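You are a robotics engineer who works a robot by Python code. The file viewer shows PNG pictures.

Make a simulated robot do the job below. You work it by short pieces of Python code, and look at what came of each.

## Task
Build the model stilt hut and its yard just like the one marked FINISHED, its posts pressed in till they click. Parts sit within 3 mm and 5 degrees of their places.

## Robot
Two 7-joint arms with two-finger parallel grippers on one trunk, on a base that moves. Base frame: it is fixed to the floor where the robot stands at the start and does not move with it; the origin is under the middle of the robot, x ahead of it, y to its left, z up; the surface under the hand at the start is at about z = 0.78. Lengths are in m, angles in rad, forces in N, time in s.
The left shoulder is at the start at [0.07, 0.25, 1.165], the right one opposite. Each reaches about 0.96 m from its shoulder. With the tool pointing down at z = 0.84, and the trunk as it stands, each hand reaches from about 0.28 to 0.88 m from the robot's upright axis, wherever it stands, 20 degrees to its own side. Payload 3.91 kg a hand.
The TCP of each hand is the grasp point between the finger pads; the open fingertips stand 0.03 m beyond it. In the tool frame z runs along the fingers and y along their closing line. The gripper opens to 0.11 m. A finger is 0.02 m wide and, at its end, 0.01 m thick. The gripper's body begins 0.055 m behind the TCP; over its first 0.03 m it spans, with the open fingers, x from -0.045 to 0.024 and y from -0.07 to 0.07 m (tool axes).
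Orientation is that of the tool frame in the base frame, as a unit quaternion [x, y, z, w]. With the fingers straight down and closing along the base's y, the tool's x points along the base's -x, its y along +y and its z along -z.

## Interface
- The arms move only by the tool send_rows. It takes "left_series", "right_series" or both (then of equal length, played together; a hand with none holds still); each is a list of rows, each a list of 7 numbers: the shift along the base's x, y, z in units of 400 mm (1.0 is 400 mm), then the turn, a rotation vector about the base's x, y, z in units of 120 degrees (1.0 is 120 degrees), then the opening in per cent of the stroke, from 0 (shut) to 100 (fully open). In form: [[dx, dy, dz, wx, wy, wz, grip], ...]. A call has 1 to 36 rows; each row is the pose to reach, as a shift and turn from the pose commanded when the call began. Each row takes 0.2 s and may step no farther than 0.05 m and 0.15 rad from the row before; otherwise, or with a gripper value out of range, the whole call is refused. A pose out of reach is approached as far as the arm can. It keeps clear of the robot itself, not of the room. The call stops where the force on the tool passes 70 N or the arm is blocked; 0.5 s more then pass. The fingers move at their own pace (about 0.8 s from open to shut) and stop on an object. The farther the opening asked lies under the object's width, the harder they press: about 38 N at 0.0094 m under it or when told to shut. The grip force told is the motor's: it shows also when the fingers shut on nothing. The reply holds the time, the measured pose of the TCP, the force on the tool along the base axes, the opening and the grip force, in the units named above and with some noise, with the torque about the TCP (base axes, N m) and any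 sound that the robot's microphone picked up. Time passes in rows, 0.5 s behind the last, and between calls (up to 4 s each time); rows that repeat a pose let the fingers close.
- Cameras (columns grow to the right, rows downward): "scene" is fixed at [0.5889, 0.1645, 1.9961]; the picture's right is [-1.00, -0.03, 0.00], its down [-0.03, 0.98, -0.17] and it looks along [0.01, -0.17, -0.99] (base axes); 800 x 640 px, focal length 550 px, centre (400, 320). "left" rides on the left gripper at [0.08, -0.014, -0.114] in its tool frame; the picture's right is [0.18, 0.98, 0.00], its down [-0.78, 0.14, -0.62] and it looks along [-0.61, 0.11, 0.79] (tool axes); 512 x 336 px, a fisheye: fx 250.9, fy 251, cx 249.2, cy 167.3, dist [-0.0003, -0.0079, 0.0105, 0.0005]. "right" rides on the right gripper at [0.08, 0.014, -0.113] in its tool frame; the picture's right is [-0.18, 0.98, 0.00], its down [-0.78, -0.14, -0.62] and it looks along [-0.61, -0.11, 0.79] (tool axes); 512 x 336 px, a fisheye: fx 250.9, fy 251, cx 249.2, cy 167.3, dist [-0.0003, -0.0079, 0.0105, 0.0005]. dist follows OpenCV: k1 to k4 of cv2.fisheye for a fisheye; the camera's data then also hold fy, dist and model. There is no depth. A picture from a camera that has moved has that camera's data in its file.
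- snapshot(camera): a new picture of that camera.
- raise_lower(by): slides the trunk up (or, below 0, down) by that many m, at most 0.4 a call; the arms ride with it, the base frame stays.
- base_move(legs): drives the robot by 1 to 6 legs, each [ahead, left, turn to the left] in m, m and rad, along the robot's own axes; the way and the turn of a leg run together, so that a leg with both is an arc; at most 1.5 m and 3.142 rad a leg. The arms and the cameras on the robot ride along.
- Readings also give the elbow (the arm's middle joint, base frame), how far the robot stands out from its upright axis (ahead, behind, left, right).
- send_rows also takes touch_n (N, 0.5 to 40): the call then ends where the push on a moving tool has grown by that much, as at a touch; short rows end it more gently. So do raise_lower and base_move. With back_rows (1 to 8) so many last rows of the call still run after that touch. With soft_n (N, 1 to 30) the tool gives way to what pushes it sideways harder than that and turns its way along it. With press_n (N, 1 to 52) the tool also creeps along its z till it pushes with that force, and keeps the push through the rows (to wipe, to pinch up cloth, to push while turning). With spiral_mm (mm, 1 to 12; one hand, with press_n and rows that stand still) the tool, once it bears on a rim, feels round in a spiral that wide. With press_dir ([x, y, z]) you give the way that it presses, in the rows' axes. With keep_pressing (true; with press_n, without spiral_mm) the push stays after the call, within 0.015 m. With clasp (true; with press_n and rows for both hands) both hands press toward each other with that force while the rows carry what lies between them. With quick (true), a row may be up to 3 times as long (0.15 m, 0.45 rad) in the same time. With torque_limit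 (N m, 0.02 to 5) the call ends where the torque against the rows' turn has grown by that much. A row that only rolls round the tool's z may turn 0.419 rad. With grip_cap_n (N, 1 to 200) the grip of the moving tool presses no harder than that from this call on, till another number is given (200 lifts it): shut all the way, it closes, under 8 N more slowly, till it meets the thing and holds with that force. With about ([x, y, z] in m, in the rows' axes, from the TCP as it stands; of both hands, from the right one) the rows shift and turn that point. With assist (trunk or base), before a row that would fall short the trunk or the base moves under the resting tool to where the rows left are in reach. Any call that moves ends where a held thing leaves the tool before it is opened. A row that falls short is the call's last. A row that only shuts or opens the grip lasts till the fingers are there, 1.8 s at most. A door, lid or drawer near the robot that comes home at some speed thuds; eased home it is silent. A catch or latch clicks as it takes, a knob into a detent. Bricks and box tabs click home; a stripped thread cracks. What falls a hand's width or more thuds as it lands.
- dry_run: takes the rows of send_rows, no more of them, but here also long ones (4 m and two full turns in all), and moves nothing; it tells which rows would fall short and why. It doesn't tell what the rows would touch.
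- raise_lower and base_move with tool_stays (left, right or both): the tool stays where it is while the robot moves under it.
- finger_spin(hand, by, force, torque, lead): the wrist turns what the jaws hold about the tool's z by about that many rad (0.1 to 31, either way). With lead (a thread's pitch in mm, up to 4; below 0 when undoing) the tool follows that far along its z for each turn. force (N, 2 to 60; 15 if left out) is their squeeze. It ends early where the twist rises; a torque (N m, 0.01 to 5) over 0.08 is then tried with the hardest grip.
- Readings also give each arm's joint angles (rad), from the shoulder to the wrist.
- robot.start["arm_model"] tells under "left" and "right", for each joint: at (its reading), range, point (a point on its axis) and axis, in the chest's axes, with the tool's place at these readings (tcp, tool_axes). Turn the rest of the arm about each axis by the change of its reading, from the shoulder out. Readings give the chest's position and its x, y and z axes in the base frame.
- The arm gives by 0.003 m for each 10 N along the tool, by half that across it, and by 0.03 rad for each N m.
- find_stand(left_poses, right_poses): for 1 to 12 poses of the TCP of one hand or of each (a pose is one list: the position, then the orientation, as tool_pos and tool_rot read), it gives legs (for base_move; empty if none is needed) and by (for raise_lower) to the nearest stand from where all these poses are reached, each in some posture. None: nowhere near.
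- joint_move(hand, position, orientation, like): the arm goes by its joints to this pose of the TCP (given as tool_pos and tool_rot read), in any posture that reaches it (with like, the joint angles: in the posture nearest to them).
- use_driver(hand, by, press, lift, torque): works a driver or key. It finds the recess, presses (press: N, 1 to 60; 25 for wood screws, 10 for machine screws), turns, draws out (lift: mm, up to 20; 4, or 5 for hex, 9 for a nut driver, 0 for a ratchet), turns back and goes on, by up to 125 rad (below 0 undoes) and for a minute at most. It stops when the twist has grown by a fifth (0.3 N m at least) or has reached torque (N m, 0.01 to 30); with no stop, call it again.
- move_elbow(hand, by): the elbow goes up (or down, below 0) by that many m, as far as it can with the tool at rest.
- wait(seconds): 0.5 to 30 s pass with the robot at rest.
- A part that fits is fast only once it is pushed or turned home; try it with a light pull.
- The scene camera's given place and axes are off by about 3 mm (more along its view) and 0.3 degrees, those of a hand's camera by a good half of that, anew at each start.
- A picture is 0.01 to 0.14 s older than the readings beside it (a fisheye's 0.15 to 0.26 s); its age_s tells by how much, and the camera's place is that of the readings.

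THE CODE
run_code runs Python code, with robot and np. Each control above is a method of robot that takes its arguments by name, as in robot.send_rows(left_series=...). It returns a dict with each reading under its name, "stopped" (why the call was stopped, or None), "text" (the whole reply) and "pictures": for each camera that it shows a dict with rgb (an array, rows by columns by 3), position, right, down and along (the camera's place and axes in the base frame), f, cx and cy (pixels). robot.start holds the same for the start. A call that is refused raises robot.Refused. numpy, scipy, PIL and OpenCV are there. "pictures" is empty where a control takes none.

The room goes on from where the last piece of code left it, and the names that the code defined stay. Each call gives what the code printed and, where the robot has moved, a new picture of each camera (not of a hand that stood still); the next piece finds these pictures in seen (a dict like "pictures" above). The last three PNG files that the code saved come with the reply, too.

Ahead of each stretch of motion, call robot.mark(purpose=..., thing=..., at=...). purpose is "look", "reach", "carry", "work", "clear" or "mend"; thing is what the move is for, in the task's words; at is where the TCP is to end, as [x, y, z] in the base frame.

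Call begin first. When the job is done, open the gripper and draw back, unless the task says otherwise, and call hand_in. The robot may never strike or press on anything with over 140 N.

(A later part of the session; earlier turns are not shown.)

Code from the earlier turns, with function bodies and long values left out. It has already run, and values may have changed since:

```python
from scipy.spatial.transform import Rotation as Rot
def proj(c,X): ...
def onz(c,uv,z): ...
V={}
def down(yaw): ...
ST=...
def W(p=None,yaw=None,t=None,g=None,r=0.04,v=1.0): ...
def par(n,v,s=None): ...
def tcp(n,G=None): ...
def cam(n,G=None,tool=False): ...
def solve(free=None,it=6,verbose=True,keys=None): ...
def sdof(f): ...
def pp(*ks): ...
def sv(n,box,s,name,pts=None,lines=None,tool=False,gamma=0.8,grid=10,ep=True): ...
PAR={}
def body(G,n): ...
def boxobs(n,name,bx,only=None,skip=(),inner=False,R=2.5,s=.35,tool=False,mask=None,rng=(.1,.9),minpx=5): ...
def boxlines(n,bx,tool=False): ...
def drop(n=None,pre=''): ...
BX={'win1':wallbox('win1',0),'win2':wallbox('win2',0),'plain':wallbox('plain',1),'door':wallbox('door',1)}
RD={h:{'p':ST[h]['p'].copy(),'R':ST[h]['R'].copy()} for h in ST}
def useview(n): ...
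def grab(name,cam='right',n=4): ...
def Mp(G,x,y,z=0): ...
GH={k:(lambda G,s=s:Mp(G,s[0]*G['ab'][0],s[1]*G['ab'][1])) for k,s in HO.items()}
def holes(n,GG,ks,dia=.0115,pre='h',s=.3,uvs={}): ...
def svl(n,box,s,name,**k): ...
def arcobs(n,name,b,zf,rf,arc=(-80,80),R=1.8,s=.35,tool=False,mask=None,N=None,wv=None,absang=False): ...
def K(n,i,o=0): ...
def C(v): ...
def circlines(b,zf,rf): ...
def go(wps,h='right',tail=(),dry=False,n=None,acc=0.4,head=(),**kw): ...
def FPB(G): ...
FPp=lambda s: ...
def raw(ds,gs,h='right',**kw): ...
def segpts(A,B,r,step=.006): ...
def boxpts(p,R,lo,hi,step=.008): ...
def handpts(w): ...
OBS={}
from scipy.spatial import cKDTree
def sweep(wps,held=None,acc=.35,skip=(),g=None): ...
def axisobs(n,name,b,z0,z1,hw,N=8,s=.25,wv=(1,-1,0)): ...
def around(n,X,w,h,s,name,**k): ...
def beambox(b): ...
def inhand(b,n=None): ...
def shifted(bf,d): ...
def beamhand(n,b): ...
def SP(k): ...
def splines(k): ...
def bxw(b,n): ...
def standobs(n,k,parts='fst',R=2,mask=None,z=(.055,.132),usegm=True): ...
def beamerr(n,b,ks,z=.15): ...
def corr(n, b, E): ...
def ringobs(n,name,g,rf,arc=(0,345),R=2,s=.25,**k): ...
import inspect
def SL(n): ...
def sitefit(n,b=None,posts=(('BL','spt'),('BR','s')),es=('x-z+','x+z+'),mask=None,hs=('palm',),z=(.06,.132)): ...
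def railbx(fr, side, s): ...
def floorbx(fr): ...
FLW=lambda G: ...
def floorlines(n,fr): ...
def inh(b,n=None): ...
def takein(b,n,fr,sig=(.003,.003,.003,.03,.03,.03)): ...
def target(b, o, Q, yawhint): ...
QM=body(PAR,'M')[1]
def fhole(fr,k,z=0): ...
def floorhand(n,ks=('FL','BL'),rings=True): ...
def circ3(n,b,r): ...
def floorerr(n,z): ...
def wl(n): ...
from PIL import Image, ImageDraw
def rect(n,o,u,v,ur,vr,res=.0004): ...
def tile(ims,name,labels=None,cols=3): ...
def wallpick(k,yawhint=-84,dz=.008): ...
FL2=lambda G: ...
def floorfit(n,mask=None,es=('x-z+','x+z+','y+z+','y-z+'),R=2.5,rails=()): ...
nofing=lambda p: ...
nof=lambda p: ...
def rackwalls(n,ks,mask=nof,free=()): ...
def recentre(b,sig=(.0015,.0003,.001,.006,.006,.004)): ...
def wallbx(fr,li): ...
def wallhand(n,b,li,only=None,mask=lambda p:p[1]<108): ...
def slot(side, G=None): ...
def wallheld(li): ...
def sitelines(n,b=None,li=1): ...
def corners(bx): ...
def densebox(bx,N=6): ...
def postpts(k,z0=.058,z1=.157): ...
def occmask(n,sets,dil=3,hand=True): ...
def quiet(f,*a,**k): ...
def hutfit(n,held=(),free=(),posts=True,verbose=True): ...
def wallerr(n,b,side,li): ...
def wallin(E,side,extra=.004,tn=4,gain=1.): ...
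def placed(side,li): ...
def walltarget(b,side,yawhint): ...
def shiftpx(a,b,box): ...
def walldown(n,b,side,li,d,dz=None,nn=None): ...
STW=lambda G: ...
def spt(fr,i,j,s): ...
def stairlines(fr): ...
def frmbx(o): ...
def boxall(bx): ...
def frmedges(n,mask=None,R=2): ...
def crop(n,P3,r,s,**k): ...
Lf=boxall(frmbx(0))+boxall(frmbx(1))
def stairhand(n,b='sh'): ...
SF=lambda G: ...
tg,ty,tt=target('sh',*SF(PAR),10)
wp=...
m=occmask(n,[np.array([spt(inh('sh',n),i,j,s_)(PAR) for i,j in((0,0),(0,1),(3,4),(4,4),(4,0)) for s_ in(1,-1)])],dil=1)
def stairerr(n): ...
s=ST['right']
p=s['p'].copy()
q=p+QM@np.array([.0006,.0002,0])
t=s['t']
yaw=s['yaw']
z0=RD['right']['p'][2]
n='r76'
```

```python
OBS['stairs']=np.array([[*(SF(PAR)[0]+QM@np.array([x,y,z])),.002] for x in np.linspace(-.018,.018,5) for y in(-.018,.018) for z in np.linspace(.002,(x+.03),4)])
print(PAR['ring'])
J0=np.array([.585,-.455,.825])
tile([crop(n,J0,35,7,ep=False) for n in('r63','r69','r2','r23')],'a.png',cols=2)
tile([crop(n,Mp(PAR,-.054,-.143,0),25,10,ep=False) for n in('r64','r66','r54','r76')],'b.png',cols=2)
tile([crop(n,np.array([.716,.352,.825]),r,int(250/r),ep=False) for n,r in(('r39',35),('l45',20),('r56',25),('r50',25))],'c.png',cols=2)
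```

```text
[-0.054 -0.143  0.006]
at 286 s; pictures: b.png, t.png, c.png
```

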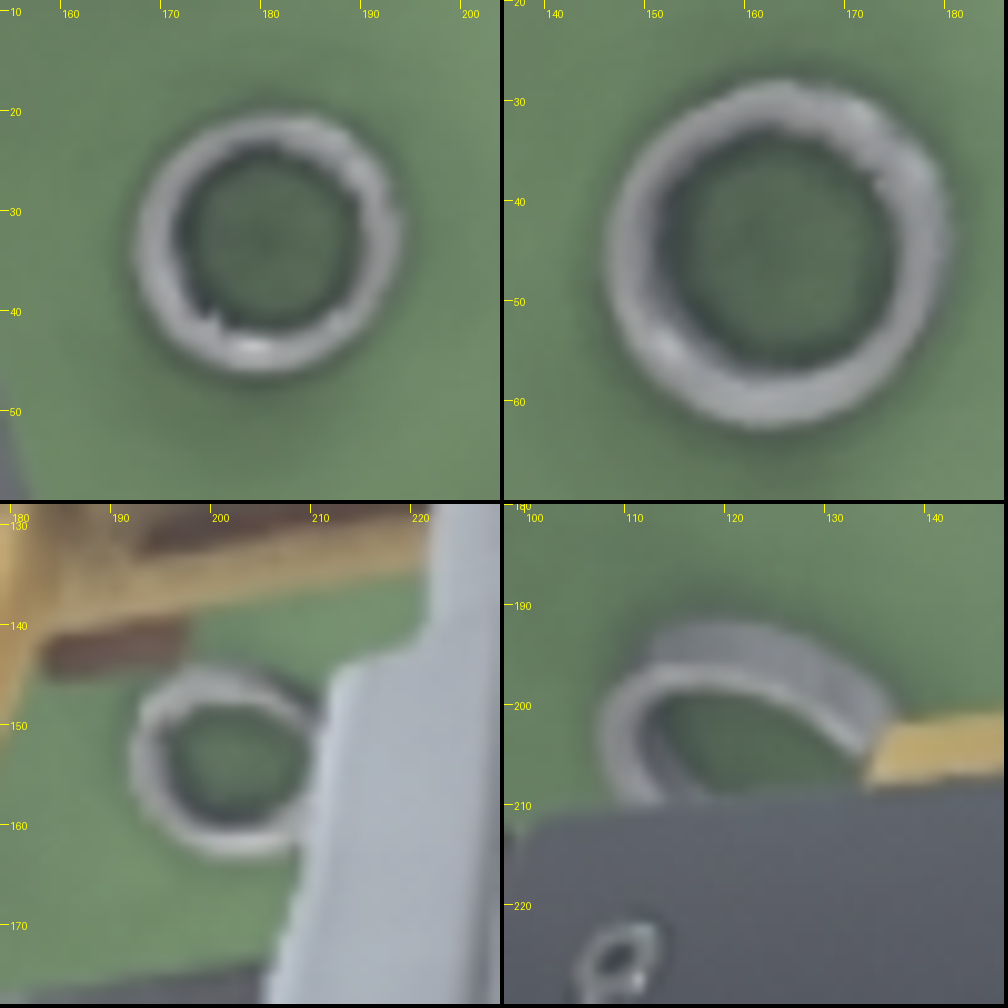

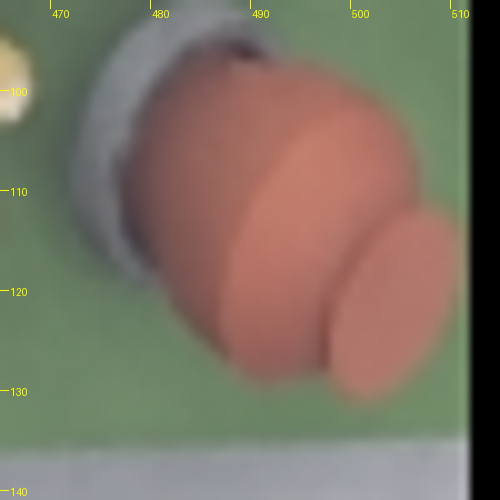

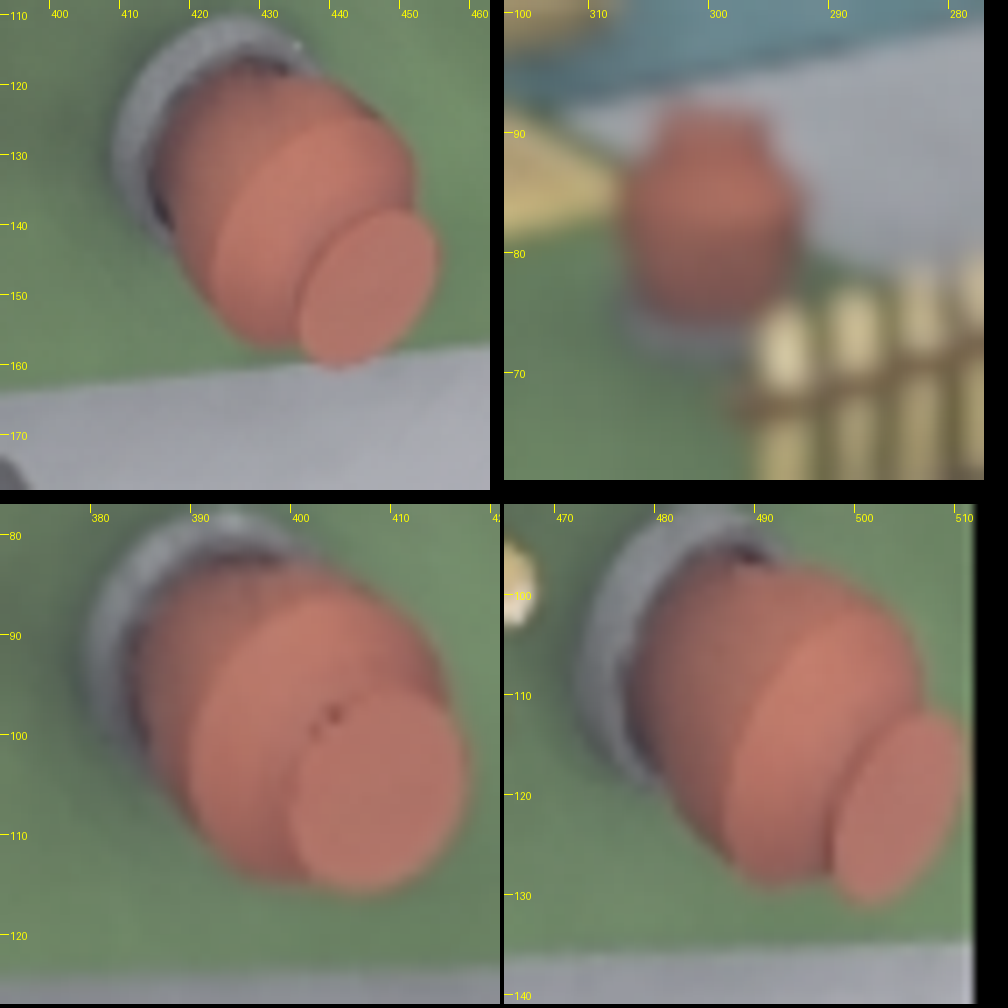

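```python
def crop(n,P3,r,s,**k):
    uv=proj(cam(n),[P3])[0]; box=tuple(int(v) for v in np.r_[np.floor(uv-r),np.floor(uv-r)+2*r]); (svl if V[n]['cam']=='left' else sv)(n,box,s,'t.bmp',**k); return np.asarray(Image.open('t.bmp').convert('RGB'))
par('jr',[-.054,-.143,.0137,.0172,.006],[.002,.002,.002,.002,.002])
JR=lambda G:(Mp(G,G['jr'][0],G['jr'][1],0),body(G,'M')[1])
def ringlines(): return [circlines(JR,zf,K('jr',ri)) for zf in(C(0.),K('jr',4)) for ri in(2,3)]
for it in range(3):
    for n in('r64','r65','r66','r67','r76','r75'):
        m=occmask(n,[densebox(floorbx(FL2))],dil=2)
        quiet(arcobs,n,'jro',JR,K('jr',4),K('jr',3),(100,260),R=1.6,s=.4,mask=m)
        quiet(arcobs,n,'jri',JR,K('jr',4),K('jr',2),(-75,75),R=1.6,s=.4,mask=m)
    solve(free=['jr'],verbose=it==2)
pp('jr')
par('jar',[.585,-.455,.8003],[.02,.02,.0005]); par('jd',[.0165,.024,.011,.042,.012],[.003,.005,.003,.005,.002])
JW=lambda G:(G['jar'],np.eye(3))
def jarlines(fr): return [circlines(fr,K('jd',1),K('jd',0)),circlines(fr,K('jd',3),K('jd',2)),circlines(fr,C(0.),K('jd',4))]
for n,uv in(('r63',(324.3,134.5)),('r2',(449.5,133))): print(onz(cam(n),uv,.842))
tile([crop(n,Mp(PAR,-.054,-.143,0),25,10,lines=ringlines()) for n in('r64','r66','r54','r76')],'b.png',cols=2)
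tile([crop(n,J0,35,7,ep=False,lines=jarlines(JW)) for n in('r63','r69','r2','r23')],'a.png',cols=2)
```

```text
factors 11 rms 1.07 worst [(('r76', 'jri'), 2.6)]
  jr [-0.0545 -0.1399  0.0142  0.018   0.0064] +- [0.18 0.32 0.26 0.27 0.38]
[[ 0.5868 -0.4569  0.842 ]]
[[ 0.5869 -0.456   0.842 ]]
at 286 s; pictures: b.png, a.png
```

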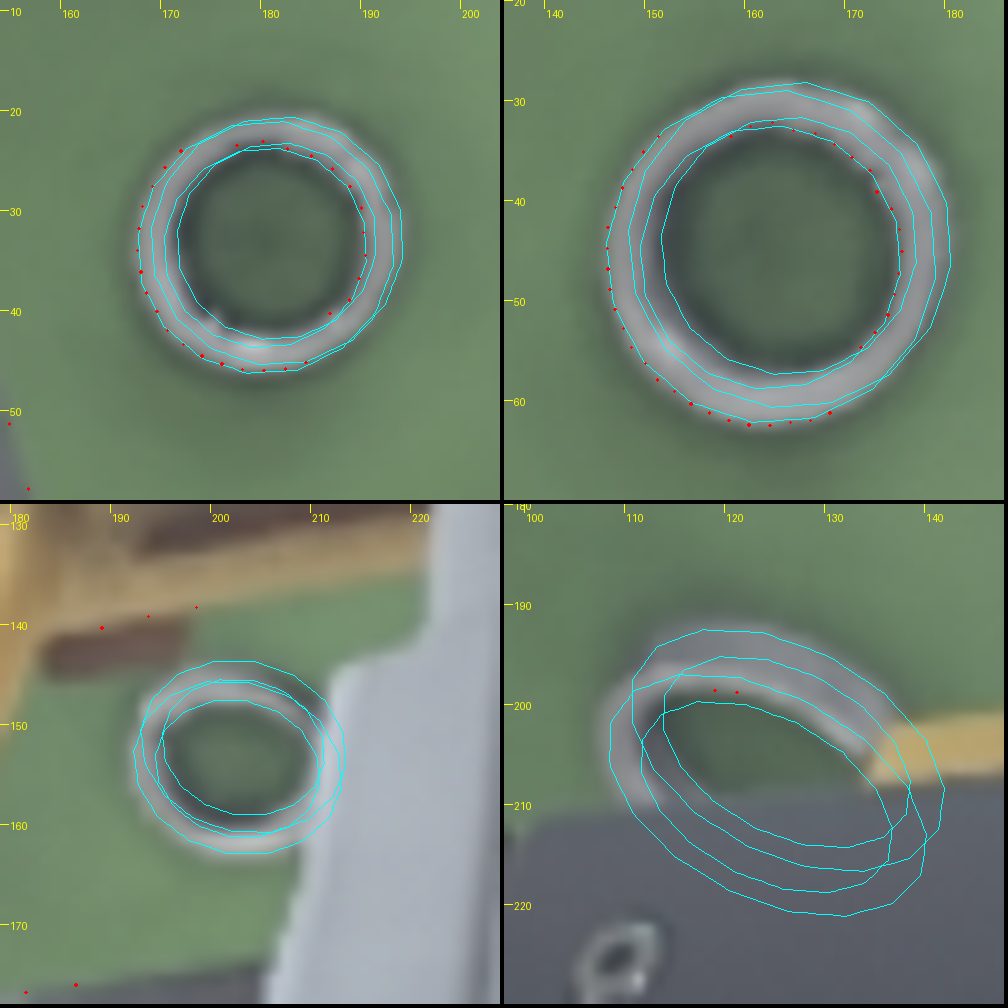

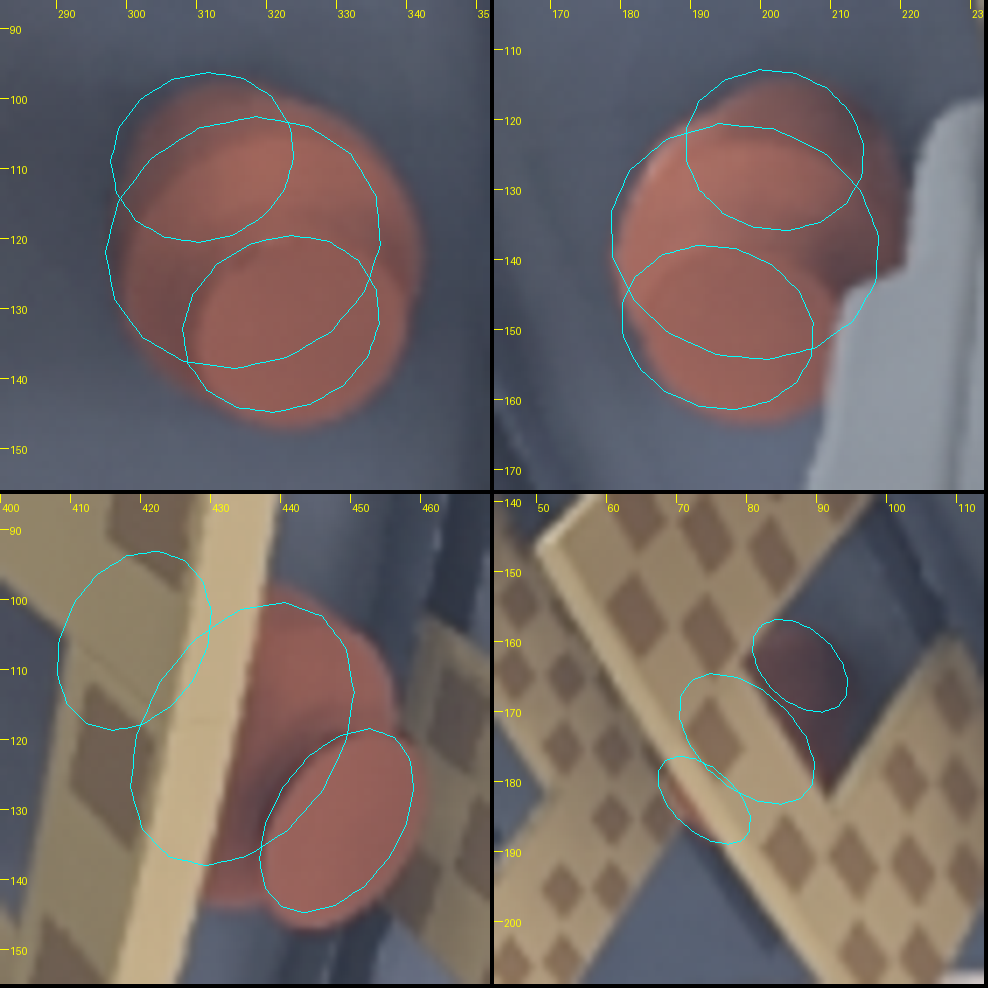

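```python
PAR['jar'][:2]=[.5868,-.4565]; PAR['jd'][:]=[.0175,.027,.0112,.042,.0125]
for n in('r63','r69'): pass
rackwalls('r69',[],mask=nof) if 0 else None
wvr=(1,0,-1)
for it in range(3):
    for n,m in(('r63',None),('r62',None),('r69',lambda p:p[0]<208 or (p[1]<138 and p[0]<221)),('r2',lambda p:p[0]>440 and not(p[0]>459 and p[1]>125))):
        quiet(arcobs,n,'jlip',JW,K('jd',3),K('jd',2),(115,245),R=2.5,s=.4,mask=m)
        quiet(arcobs,n,'jbl1',JW,K('jd',1),K('jd',0),(75,115),R=2.5,s=.4,mask=m); quiet(arcobs,n,'jbl2',JW,K('jd',1),K('jd',0),(245,285),R=2.5,s=.4,mask=m)
        if n!='r2': quiet(arcobs,n,'jft',JW,C(0.),K('jd',4),(-40,40),R=2.5,s=.8,mask=m)
    solve(free=['jar','jd','T:r69'],verbose=it==2)
pp('jar'); pp('jd')
for n in('r75','r76'): drop(n,'jr')
for it in range(2):
    for n in('r64','r65','r66','r67'):
        quiet(arcobs,n,'jro2',JR,C(0.),K('jr',3),(-60,60),R=1.4,s=.7); quiet(arcobs,n,'jri2',JR,C(0.),K('jr',2),(120,240),R=1.4,s=.9)
    solve(free=['jr'])
pp('jr')
tile([crop(n,J0,35,7,lines=jarlines(JW)) for n in('r63','r69','r2')]+[crop('r66',Mp(PAR,-.054,-.14,0),25,10,lines=ringlines())],'a.png',cols=2)
```

```text
factors 12 rms 0.28 worst []
  jar [ 0.5876 -0.4565  0.8003] +- [0.18 0.27 0.49]
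  jd [0.0178 0.0281 0.0118 0.0415 0.0121] +- [0.14 0.77 0.37 0.69 0.42]
factors 16 rms 0.65 worst []
factors 16 rms 0.67 worst []
  jr [-0.0544 -0.1404  0.0144  0.0179  0.0053] +- [0.15 0.28 0.18 0.25 1.31]
at 286 s; pictures: a.png
```

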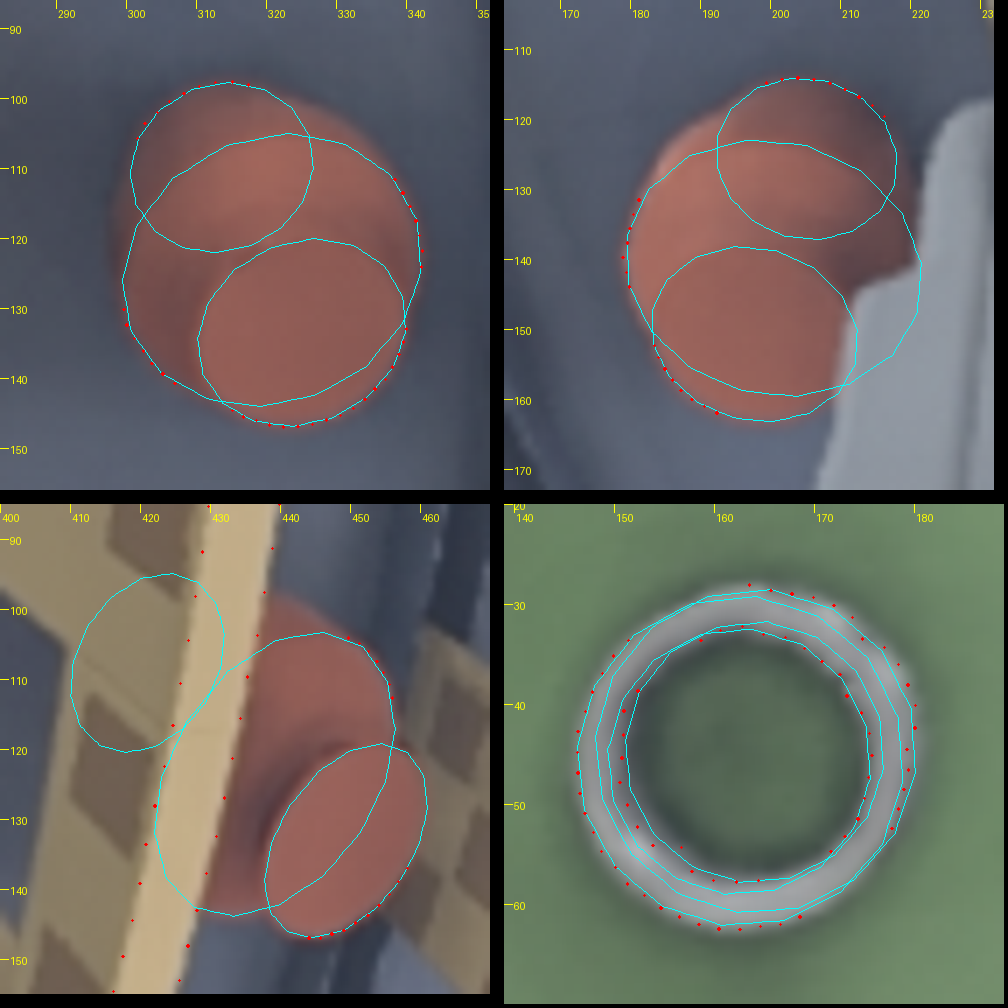

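```python
OBS['beams']=np.array([[*Mp(PAR,sx*.052+dx,y,.047),.005] for sx in(-1,1) for dx in(-.007,.007) for y in np.linspace(-.088,.088,20)])
def clr(p,R,w,skip=('plate',),held=None):
    A=handpts(w); Q=A[:,:3]@R.T+p; out=[]
    for k,o in OBS.items():
        if k in skip: continue
        d,j=cKDTree(o[:,:3]).query(Q); out.append((round(float((d-A[:,3]-o[j,3]).min()),3),k))
    return sorted(out)[:3]
pj=JR(PAR)[0]+[0,0,.041]; print(pj)
for y in(-260,-245,-230,-215,-200,-170,-130,-110,-50,-30,-10,10,25,40,55,70,85): print(y,clr(pj,down(y),.05))
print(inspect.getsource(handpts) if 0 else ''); H=handpts(.05); print(len(H),H.min(0),H.max(0))
```

```text
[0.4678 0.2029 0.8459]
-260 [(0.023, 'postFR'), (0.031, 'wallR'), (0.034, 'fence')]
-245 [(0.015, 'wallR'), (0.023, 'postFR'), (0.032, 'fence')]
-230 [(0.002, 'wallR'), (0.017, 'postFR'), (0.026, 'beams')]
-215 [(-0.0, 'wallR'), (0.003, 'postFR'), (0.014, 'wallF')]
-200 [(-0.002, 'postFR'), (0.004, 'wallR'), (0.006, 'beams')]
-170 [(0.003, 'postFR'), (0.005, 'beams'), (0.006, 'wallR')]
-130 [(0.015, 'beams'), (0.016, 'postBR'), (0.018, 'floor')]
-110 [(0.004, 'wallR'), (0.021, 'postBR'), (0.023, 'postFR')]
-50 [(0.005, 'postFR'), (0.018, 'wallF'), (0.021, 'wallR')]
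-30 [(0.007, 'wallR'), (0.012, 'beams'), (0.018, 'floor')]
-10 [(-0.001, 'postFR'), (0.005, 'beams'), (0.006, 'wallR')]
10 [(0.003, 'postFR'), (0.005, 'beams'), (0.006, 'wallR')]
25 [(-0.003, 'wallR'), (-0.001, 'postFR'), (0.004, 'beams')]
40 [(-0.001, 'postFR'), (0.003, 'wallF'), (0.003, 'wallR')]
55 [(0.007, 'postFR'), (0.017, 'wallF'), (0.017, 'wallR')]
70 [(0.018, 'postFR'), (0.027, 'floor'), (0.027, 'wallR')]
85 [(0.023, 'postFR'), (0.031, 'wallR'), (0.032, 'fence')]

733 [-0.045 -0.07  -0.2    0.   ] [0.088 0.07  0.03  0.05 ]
at 286 s; pictures: none, as the robot has not moved
```

```python
useview('r76'); s=ST['right']; p=s['p'].copy()
robot.mark(purpose='clear',thing='stairs',at=[float(p[0]-.004),float(p[1]),0.93])
r=go([W([p[0]-.001,p[1],.89],s['yaw'],g=52,v=.6,r=.01),W([p[0]-.004,p[1],.93],s['yaw'],g=52,v=.7)],head=[52],acc=.5)
grab('r77'); p=s['p'].copy(); pk=PAR['jar']+[0,0,.041]
wp=[W([p[0]+.0,p[1]-.04,.975],8,g=52,r=.04),W([.42,.10,.975],0,r=.08),W([.56,-.2,.95],-12,r=.08),W([pk[0],pk[1],.91],-20,g=52,r=.035),W(pk,-20,g=52,v=.35)]
r=go(wp,dry=True); sweep(wp)
assert 'every row' in r['text']
```

```text
grip [52, 52, 52, 52, 52]
t 287.9 stop: None | est [0.3686 0.3283 0.93  ] 10.42 read [0.3705 0.3294 0.932 ] yaw 10.44 tilt [0.1  0.12] 
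    F [-0.5, 0.2, 0.1] Tq [0.0, 0.01, 0.02] w 0.0574 gf 0.0 q [1.274, 0.164, -1.597, 1.642, -1.871, 1.515, -1.178] elb [0.5527, 0.0032, 1.1472]
24 rows: every row is in reach
24 rows; nearest: [((0.039, 0), ('hand', 'postFL')), ((0.039, 0), ('hand', 'postFR')), ((0.041, 0), ('hand', 'floor'))]
at 288 s; pictures: scene, right
```

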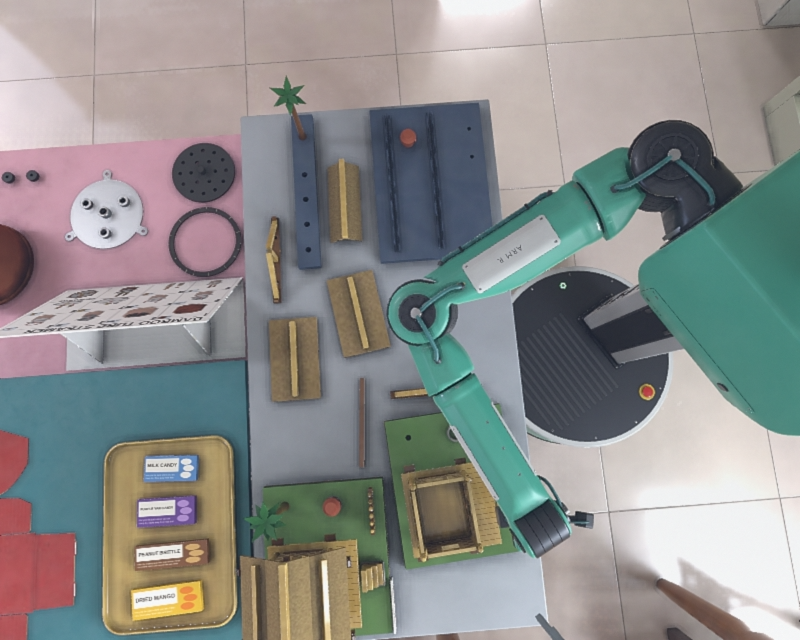

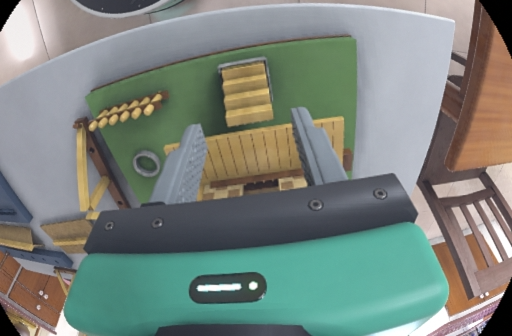

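```python
robot.mark(purpose='reach',thing='jar',at=[float(x) for x in pk])
r=go(wp,tail=[27]); grab('r78'); n='r78'
takein('jh',n,JW); x=PAR['jh'].copy(); x[1]=0; x[3:]=0; par('jh',x,[.003,.0004,.0015,.01,.01,.001])
sv(n,(180,60,320,200),6,'a.png',lines=jarlines(inh('jh',n)))
```

```text
grip [52, 52, 52, 52, 52, 52, 52, 52, 52, 52, 52, 52, 52, 52, 52, 52, 52, 52, 52, 52, 52, 52, 52, 52, 27]
t 294.4 stop: None | est [ 0.5876 -0.4565  0.8413] -20.00 read [ 0.59   -0.4557  0.8418] yaw -20.28 tilt [0.25 0.07] 
    F [0.5, -0.2, 0.6] Tq [0.02, -0.01, -0.01] w 0.0346 gf 20.1 q [1.121, 1.929, -1.983, 1.815, -1.614, 0.721, -2.26] elb [0.3669, -0.5645, 1.3107]
jh [ 0.0014 -0.0013  0.041   0.      0.      0.    ] [[-0.94, 0.35, 0.0], [0.35, 0.94, 0.0], [-0.0, 0.0, -1.0]]
at 294 s; pictures: scene, right, a.png
```

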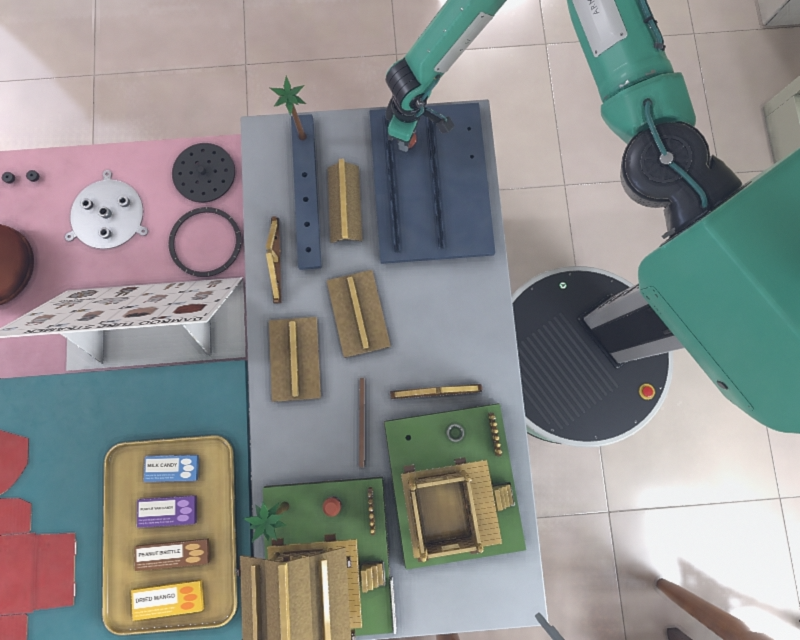

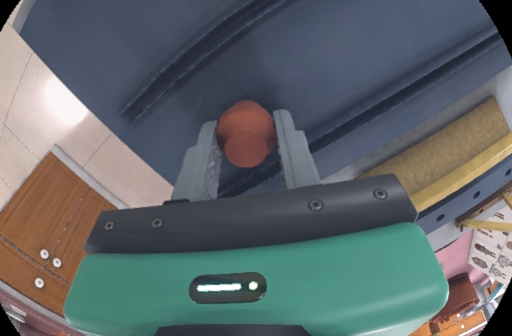

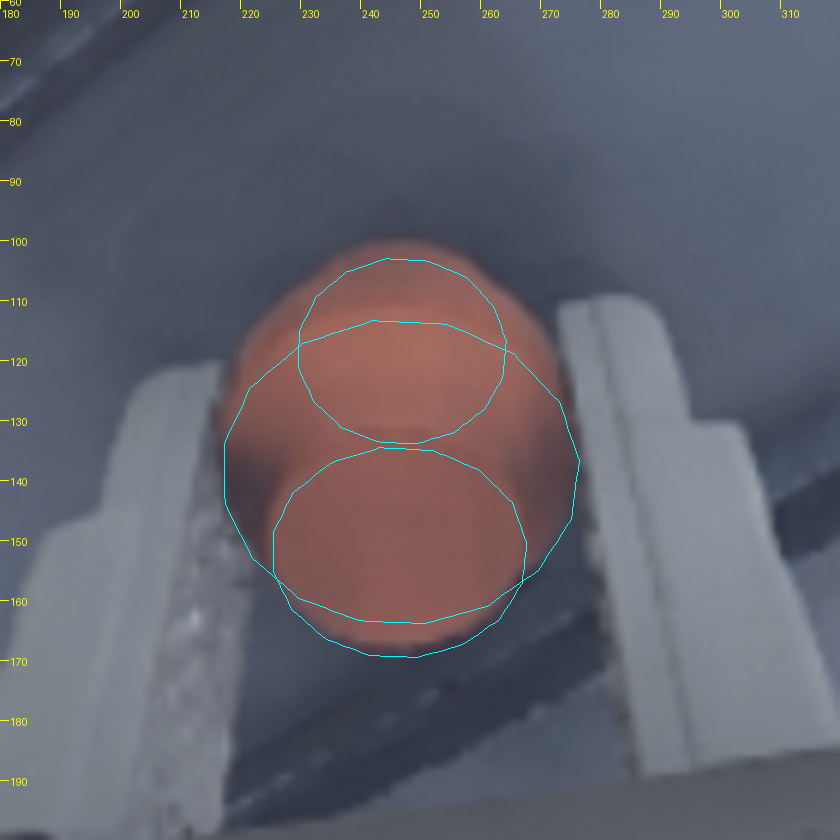

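```python
def jarhand(n):
    fr=inh('jh')
    for it in range(3):
        quiet(arcobs,n,'jlip',fr,K('jd',3),K('jd',2),(120,240),R=3,s=.4,tool=True); quiet(arcobs,n,'jft',fr,C(0.),K('jd',4),(-35,35),R=3.5,s=.7,tool=True)
        solve(free=['jh'],verbose=it==2)
    pp('jh')
jarhand('r78'); s=ST['right']; p=s['p'].copy(); ty=75
tg=JR(PAR)[0]-down(ty)@PAR['jh'][:3]; print(tg); tg[2]+=.011
wp=[W([p[0],p[1],.86],s['yaw'],v=.4,r=.01),W([p[0],p[1]+.02,.94],s['yaw']+3,v=.8,r=.04),W([.55,-.1,.965],30,r=.08),W([tg[0],tg[1]-.003,.96],ty,r=.03),W([tg[0],tg[1],.89],ty,v=.5,r=.01),W(tg,ty,v=.2)]
heldJ=np.array([[.003,0,.02,.019]])
r=go(wp,dry=True,acc=.35); sweep(wp,heldJ,g=.036)
sv('r78',(200,90,300,180),8,'a.png',lines=jarlines(inh('jh','r78')))
```

```text
factors 2 rms 0.36 worst []
  jh [0.0035 0.0001 0.0405 0.0001 0.0029 0.    ] +- [0.56 0.28 0.9  8.12 9.15 1.  ]
[0.4688 0.2063 0.8454]
25 rows: every row is in reach
25 rows; nearest: [((0.013, 24), ('held', 'plate')), ((0.018, 24), ('hand', 'postFR')), ((0.021, 24), ('hand', 'plate')), ((0.025, 22), ('hand', 'wallR')), ((0.027, 24), ('hand', 'beams')), ((0.028, 22), ('held', 'beams')), ((0.029, 24), ('hand', 'floor')), ((0.03, 21), ('hand', 'wallF')), ((0.037, 21), ('held', 'floor')), ((0.041, 23), ('hand', 'fence'))]
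at 294 s; pictures: scene, a.png
```

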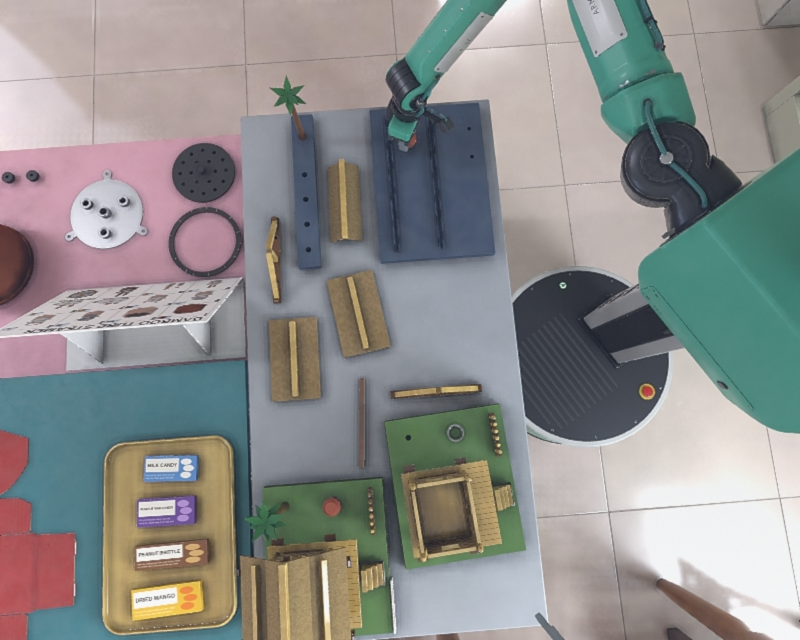

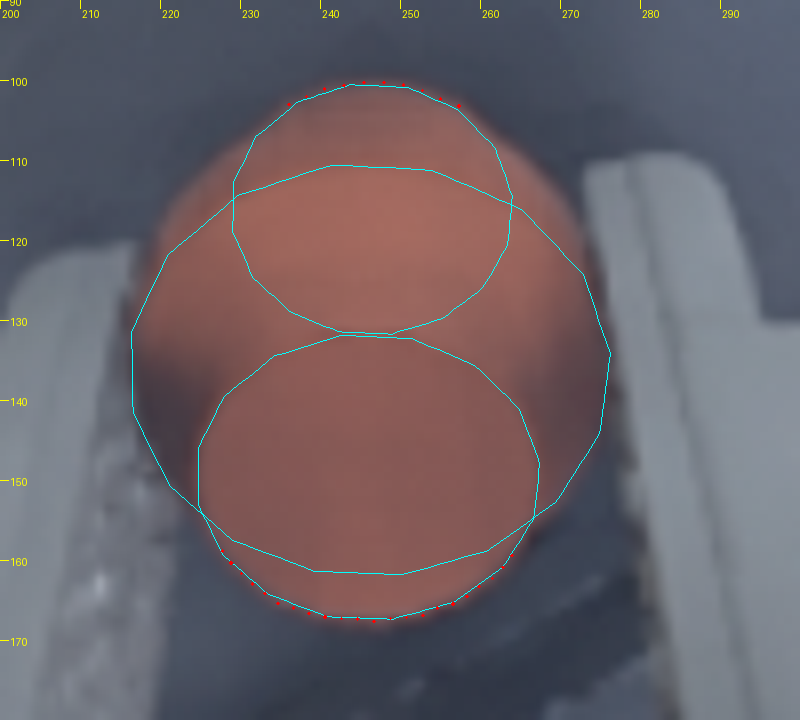

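```python
s['p']=s['p']+np.array([.0013,.0003,0]); p=s['p'].copy(); wp[0]['p']=[p[0],p[1],.86]
robot.mark(purpose='carry',thing='jar',at=[float(tg[0]),float(tg[1]),0.845])
r=go(wp,acc=.35); grab('r79'); n='r79'
sv(n,(120,0,400,200),3.8,'a.png',lines=jarlines(inh('jh',n))+ringlines()+boxlines(n,BX['plate'])+boxlines(n,floorbx(FL2)))
```

```text
grip [27, 27, 27, 27, 27, 27, 27, 27, 27, 27, 27, 27, 27, 27, 27, 27, 27, 27, 27, 27, 27, 27, 27, 27, 27]
t 300.4 stop: None | est [0.4688 0.2063 0.8564] 75.00 read [0.4688 0.207  0.8578] yaw 75.05 tilt [0.45 0.35] 
    F [0.3, 0.5, -0.5] Tq [-0.01, 0.02, 0.04] w 0.0346 gf 19.7 q [1.18, 0.531, -1.646, 1.808, -1.969, 1.384, -2.466] elb [0.5959, -0.1358, 1.1237]
at 300 s; pictures: scene, right, a.png
```

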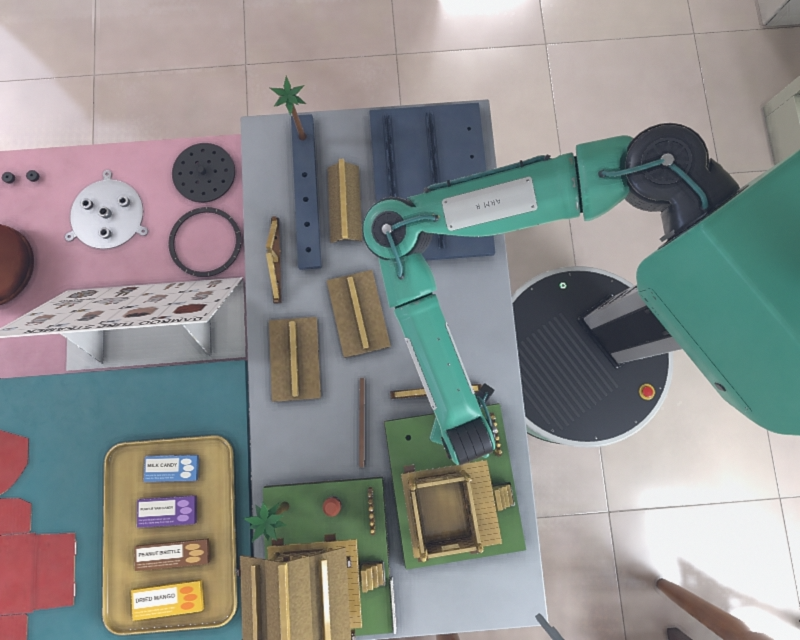

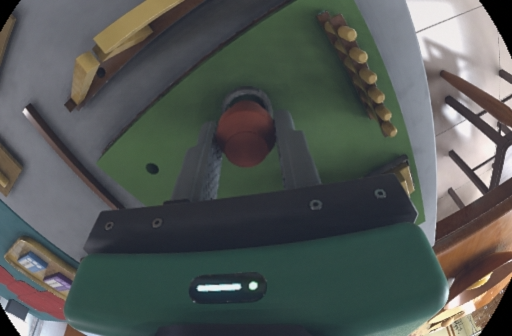

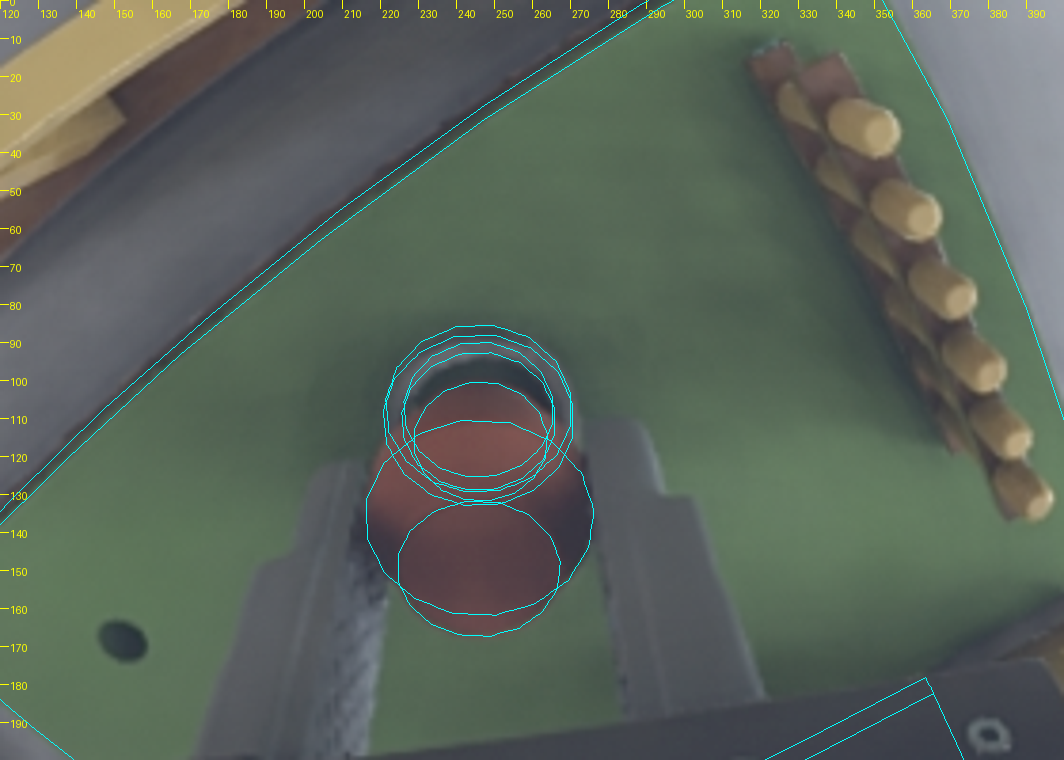

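```python
n='r79'; m=occmask(n,[],dil=2)
for it in range(2):
    quiet(boxobs,n,'plate',BX['plate'],only=['x-z+','x+z+'],R=2.5,rng=(.03,.97),mask=lambda p:m(p) and not(p[0]>390 and p[1]>140))
    quiet(holes,n,GH,['palm'])
    quiet(arcobs,n,'jri',JR,K('jr',4),K('jr',2),(-60,60),R=2,s=.4)
    solve(free=['T:'+n])
jarhand(n)
e,sd=sdof(lambda G:inh('jh',n)(G)[0]-JR(G)[0]); print(e*1000,sd*1000,tcp(n)[0])
sv(n,(205,75,290,170),9,'a.png',lines=jarlines(inh('jh',n))+ringlines(),gamma=.6)
```

```text
factors 4 rms 1.01 worst [(('r79', 'jri'), 1.7)]
factors 4 rms 1.10 worst [(('r79', 'jri'), 1.8)]
factors 4 rms 0.35 worst []
  jh [ 0.0036  0.      0.0405 -0.0007  0.0026 -0.    ] +- [0.45 0.26 0.81 7.66 8.98 1.  ]
[ 0.1964  0.1392 11.2803] [0.2842 0.4391 0.8041] [0.4692 0.2062 0.8567]
at 300 s; pictures: a.png
```

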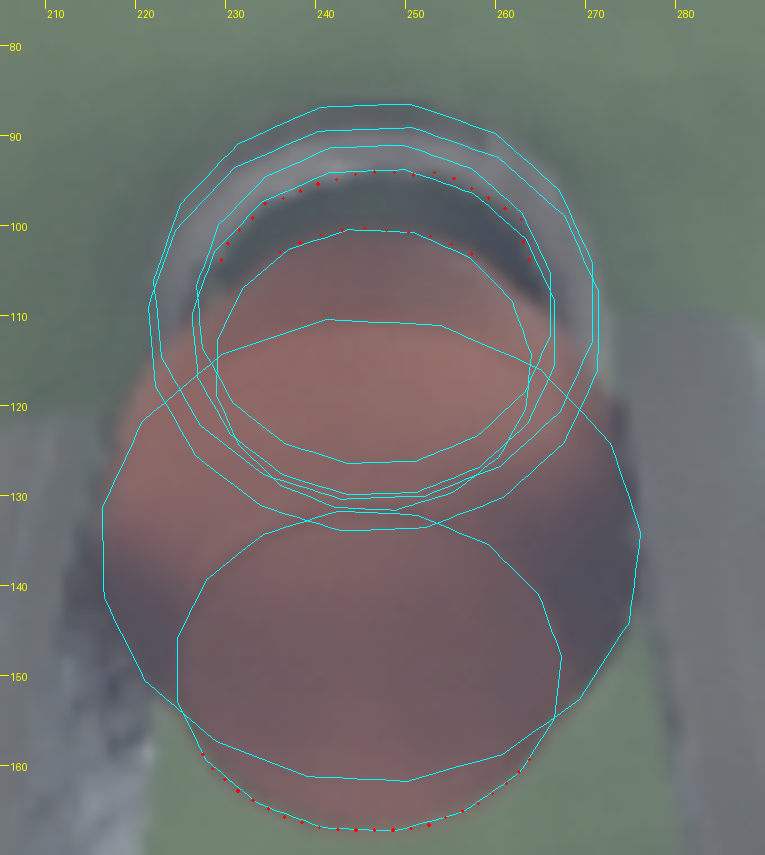

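```python
s=ST['right']; p=s['p'].copy(); t=s['t']; yaw=s['yaw']; z0=RD['right']['p'][2]
r=go([W([p[0],p[1]+.0003,p[2]-.015],yaw,t=t,v=.05)],touch_n=3); print('went down',z0-RD['right']['p'][2])
grab('r80'); n='r80'; m=occmask(n,[],dil=2)
for it in range(2):
    quiet(boxobs,n,'plate',BX['plate'],only=['x-z+','x+z+'],R=3,rng=(.03,.97),mask=lambda p:m(p) and not(p[0]>390 and p[1]>140))
    quiet(holes,n,GH,['palm'])
    solve(free=['T:'+n])
e,sd=sdof(lambda G:inh('jh',n)(G)[0]-JR(G)[0]); print(e*1000,sd*1000,tcp(n)[0])
sv(n,(205,75,290,170),7,'a.png',lines=jarlines(inh('jh',n))+ringlines(),gamma=.6)
```

```text
grip [27, 27, 27, 27, 27, 27, 27]
t 302.3 stop: stopped in row 7 (right hand): the force on the tool changed by as much as was asked; the commanded pose now lies on the row's line, as far along as the tool got | est [0.4691 0.2063 0.8455] 75.05 read [0.4691 0.2063 0.8455] yaw 75.05 tilt [0.45 0.35] 
    F [-1.0, -0.5, -0.8] Tq [-0.06, 0.02, -0.01] w 0.0346 gf 19.9 q [1.166, 0.525, -1.655, 1.791, -1.981, 1.368, -2.473] elb [0.5915, -0.1365, 1.1191]
   > stopped in row 7 (right hand): the force on the tool changed by as much as was asked; the commanded pose now lies on the row's line, as far along as the tool got
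went down 0.012299999999999978
factors 3 rms 0.23 worst []
factors 3 rms 0.22 worst []
[-0.205   0.2373  0.5051] [0.1657 0.2781 0.2128] [0.4689 0.2063 0.8459]
at 302 s; pictures: scene, right, a.png
```

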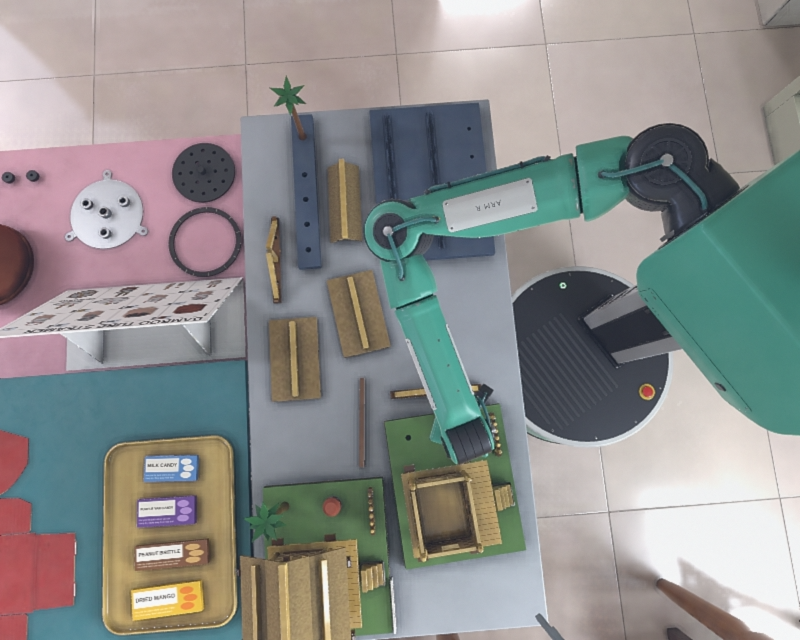

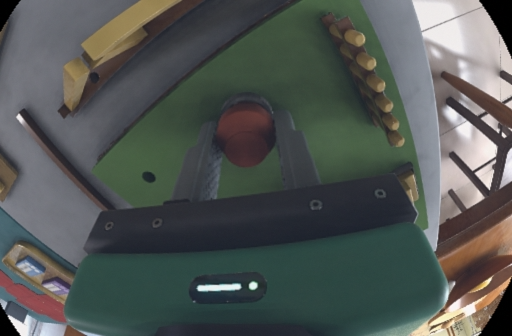

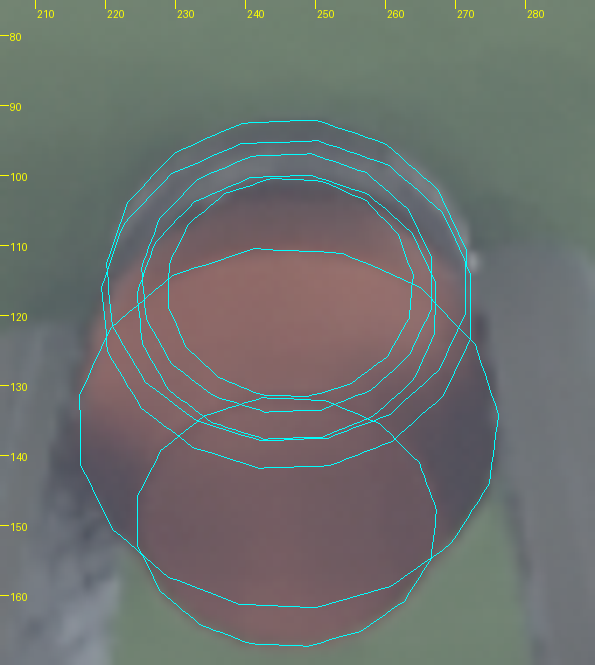

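```python
OBS['jar']=np.array([[*(JR(PAR)[0]+[0,0,.024]),.019]])
sv('r66',(60,0,160,170),6,'a.png',ep=False); sv('r79',(40,0,240,130),5.5,'b.png',ep=False,gamma=.6); 
T0=np.array([.512,.114,.82])
print({n:proj(cam(n),[T0])[0].round() for n in V if n[0]!='s' and 0<proj(cam(n),[T0])[0][0]<512 and 0<proj(cam(n),[T0])[0][1]<336})
sv('r7',(250,100,512,260),4.2,'c.png',ep=False)
```

```text
{'right0': array([434.,  75.]), 'r4': array([339., 143.]), 'r5': array([368., 191.]), 'l5': array([162.,  77.]), 'r6': array([375., 210.]), 'l6': array([162.,  77.]), 'r7': array([375., 210.]), 'l8': array([162.,  77.]), 'r10': array([20., 48.]), 'l10': array([162.,  77.]), 'l11': array([162.,  76.]), 'r11': array([ 4., 56.]), 'l11b': array([162.,  76.]), 'l12': array([162.,  76.]), 'r14': array([18., 52.]), 'l14': array([162.,  77.]), 'l15': array([162.,  77.]), 'r15': array([12., 53.]), 'l16': array([163.,  76.]), 'r16': array([40., 44.]), 'l17': array([162.,  77.]), 'r19': array([ 33., 103.]), 'l19': array([162.,  77.]), 'l20': array([162.,  77.]), 'r20': array([ 28., 105.]), 'l21': array([162.,  77.]), 'r21': array([53., 90.]), 'l22': array([162.,  76.]), 'r24': array([89., 21.]), 'l24': array([162.,  76.]), 'l25': array([162.,  77.]), 'r25': array([77., 25.]), 'r26': array([107.,  18.]), 'r27': array([ 80., 222.]), 'l27': array([162.,  77.]), 'r28': array([ 73., 224.]), 'r29': array([ 64., 225.]), 'r30': array([60., 80.]), 'l30': array([162.,  77.]), 'l31': array([162.,  77.]), 'r31': array([57., 88.]), 'l32': array([163.,  76.]), 'r33': array([82., 87.]), 'l33': array([163.,  76.]), 'r34': array([270.,  91.]), 'l34': array([162.,  76.]), 'r37': array([229., 216.]), 'l37': array([162.,  76.]), 'r38': array([228., 231.]), 'l38': array([163.,  77.]), 'r39': array([224., 278.]), 'l39': array([163.,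  77.]), 'r40': array([228., 225.]), 'l40': array([162.,  76.]), 'r41': array([484., 176.]), 'r42': array([499., 195.]), 'r43': array([287., 208.]), 'l43': array([163.,  77.]), 'r44': array([289., 216.]), 'r45': array([296., 268.]), 'l45': array([163.,  76.]), 'r46': array([256., 248.]), 'r47': array([257., 261.]), 'r48': array([288., 202.]), 'l48': array([163.,  76.]), 'r49': array([289., 210.]), 'l49': array([163.,  76.]), 'r50': array([295., 257.]), 'l50': array([163.,  76.]), 'r51': array([289., 218.]), 'r54': array([231., 197.]), 'l54': array([163.,  77.]), 'r55': array([228., 229.]), 'r56': array([225., 235.]), 'r59': array([67., 95.]), 'r60': array([ 40., 117.]), 'r61': array([ 35., 122.]), 'r64': array([124.,  72.]), 'r65': array([100.,  89.]), 'r66': array([95., 95.]), 'r67': array([112.,  83.]), 'r70': array([284., 188.]), 'r71': array([290., 217.]), 'l71': array([163.,  76.]), 'r72': array([288., 220.]), 'l72': array([163.,  76.]), 'r73': array([286., 202.]), 'r75': array([ 77., 229.]), 'l75': array([162.,  76.]), 'r76': array([ 74., 235.]), 'l76': array([162.,  76.]), 'r77': array([ 98., 193.]), 'r79': array([121.,  38.]), 'r80': array([113.,  42.])}
at 302 s; pictures: a.png, b.png, c.png
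```

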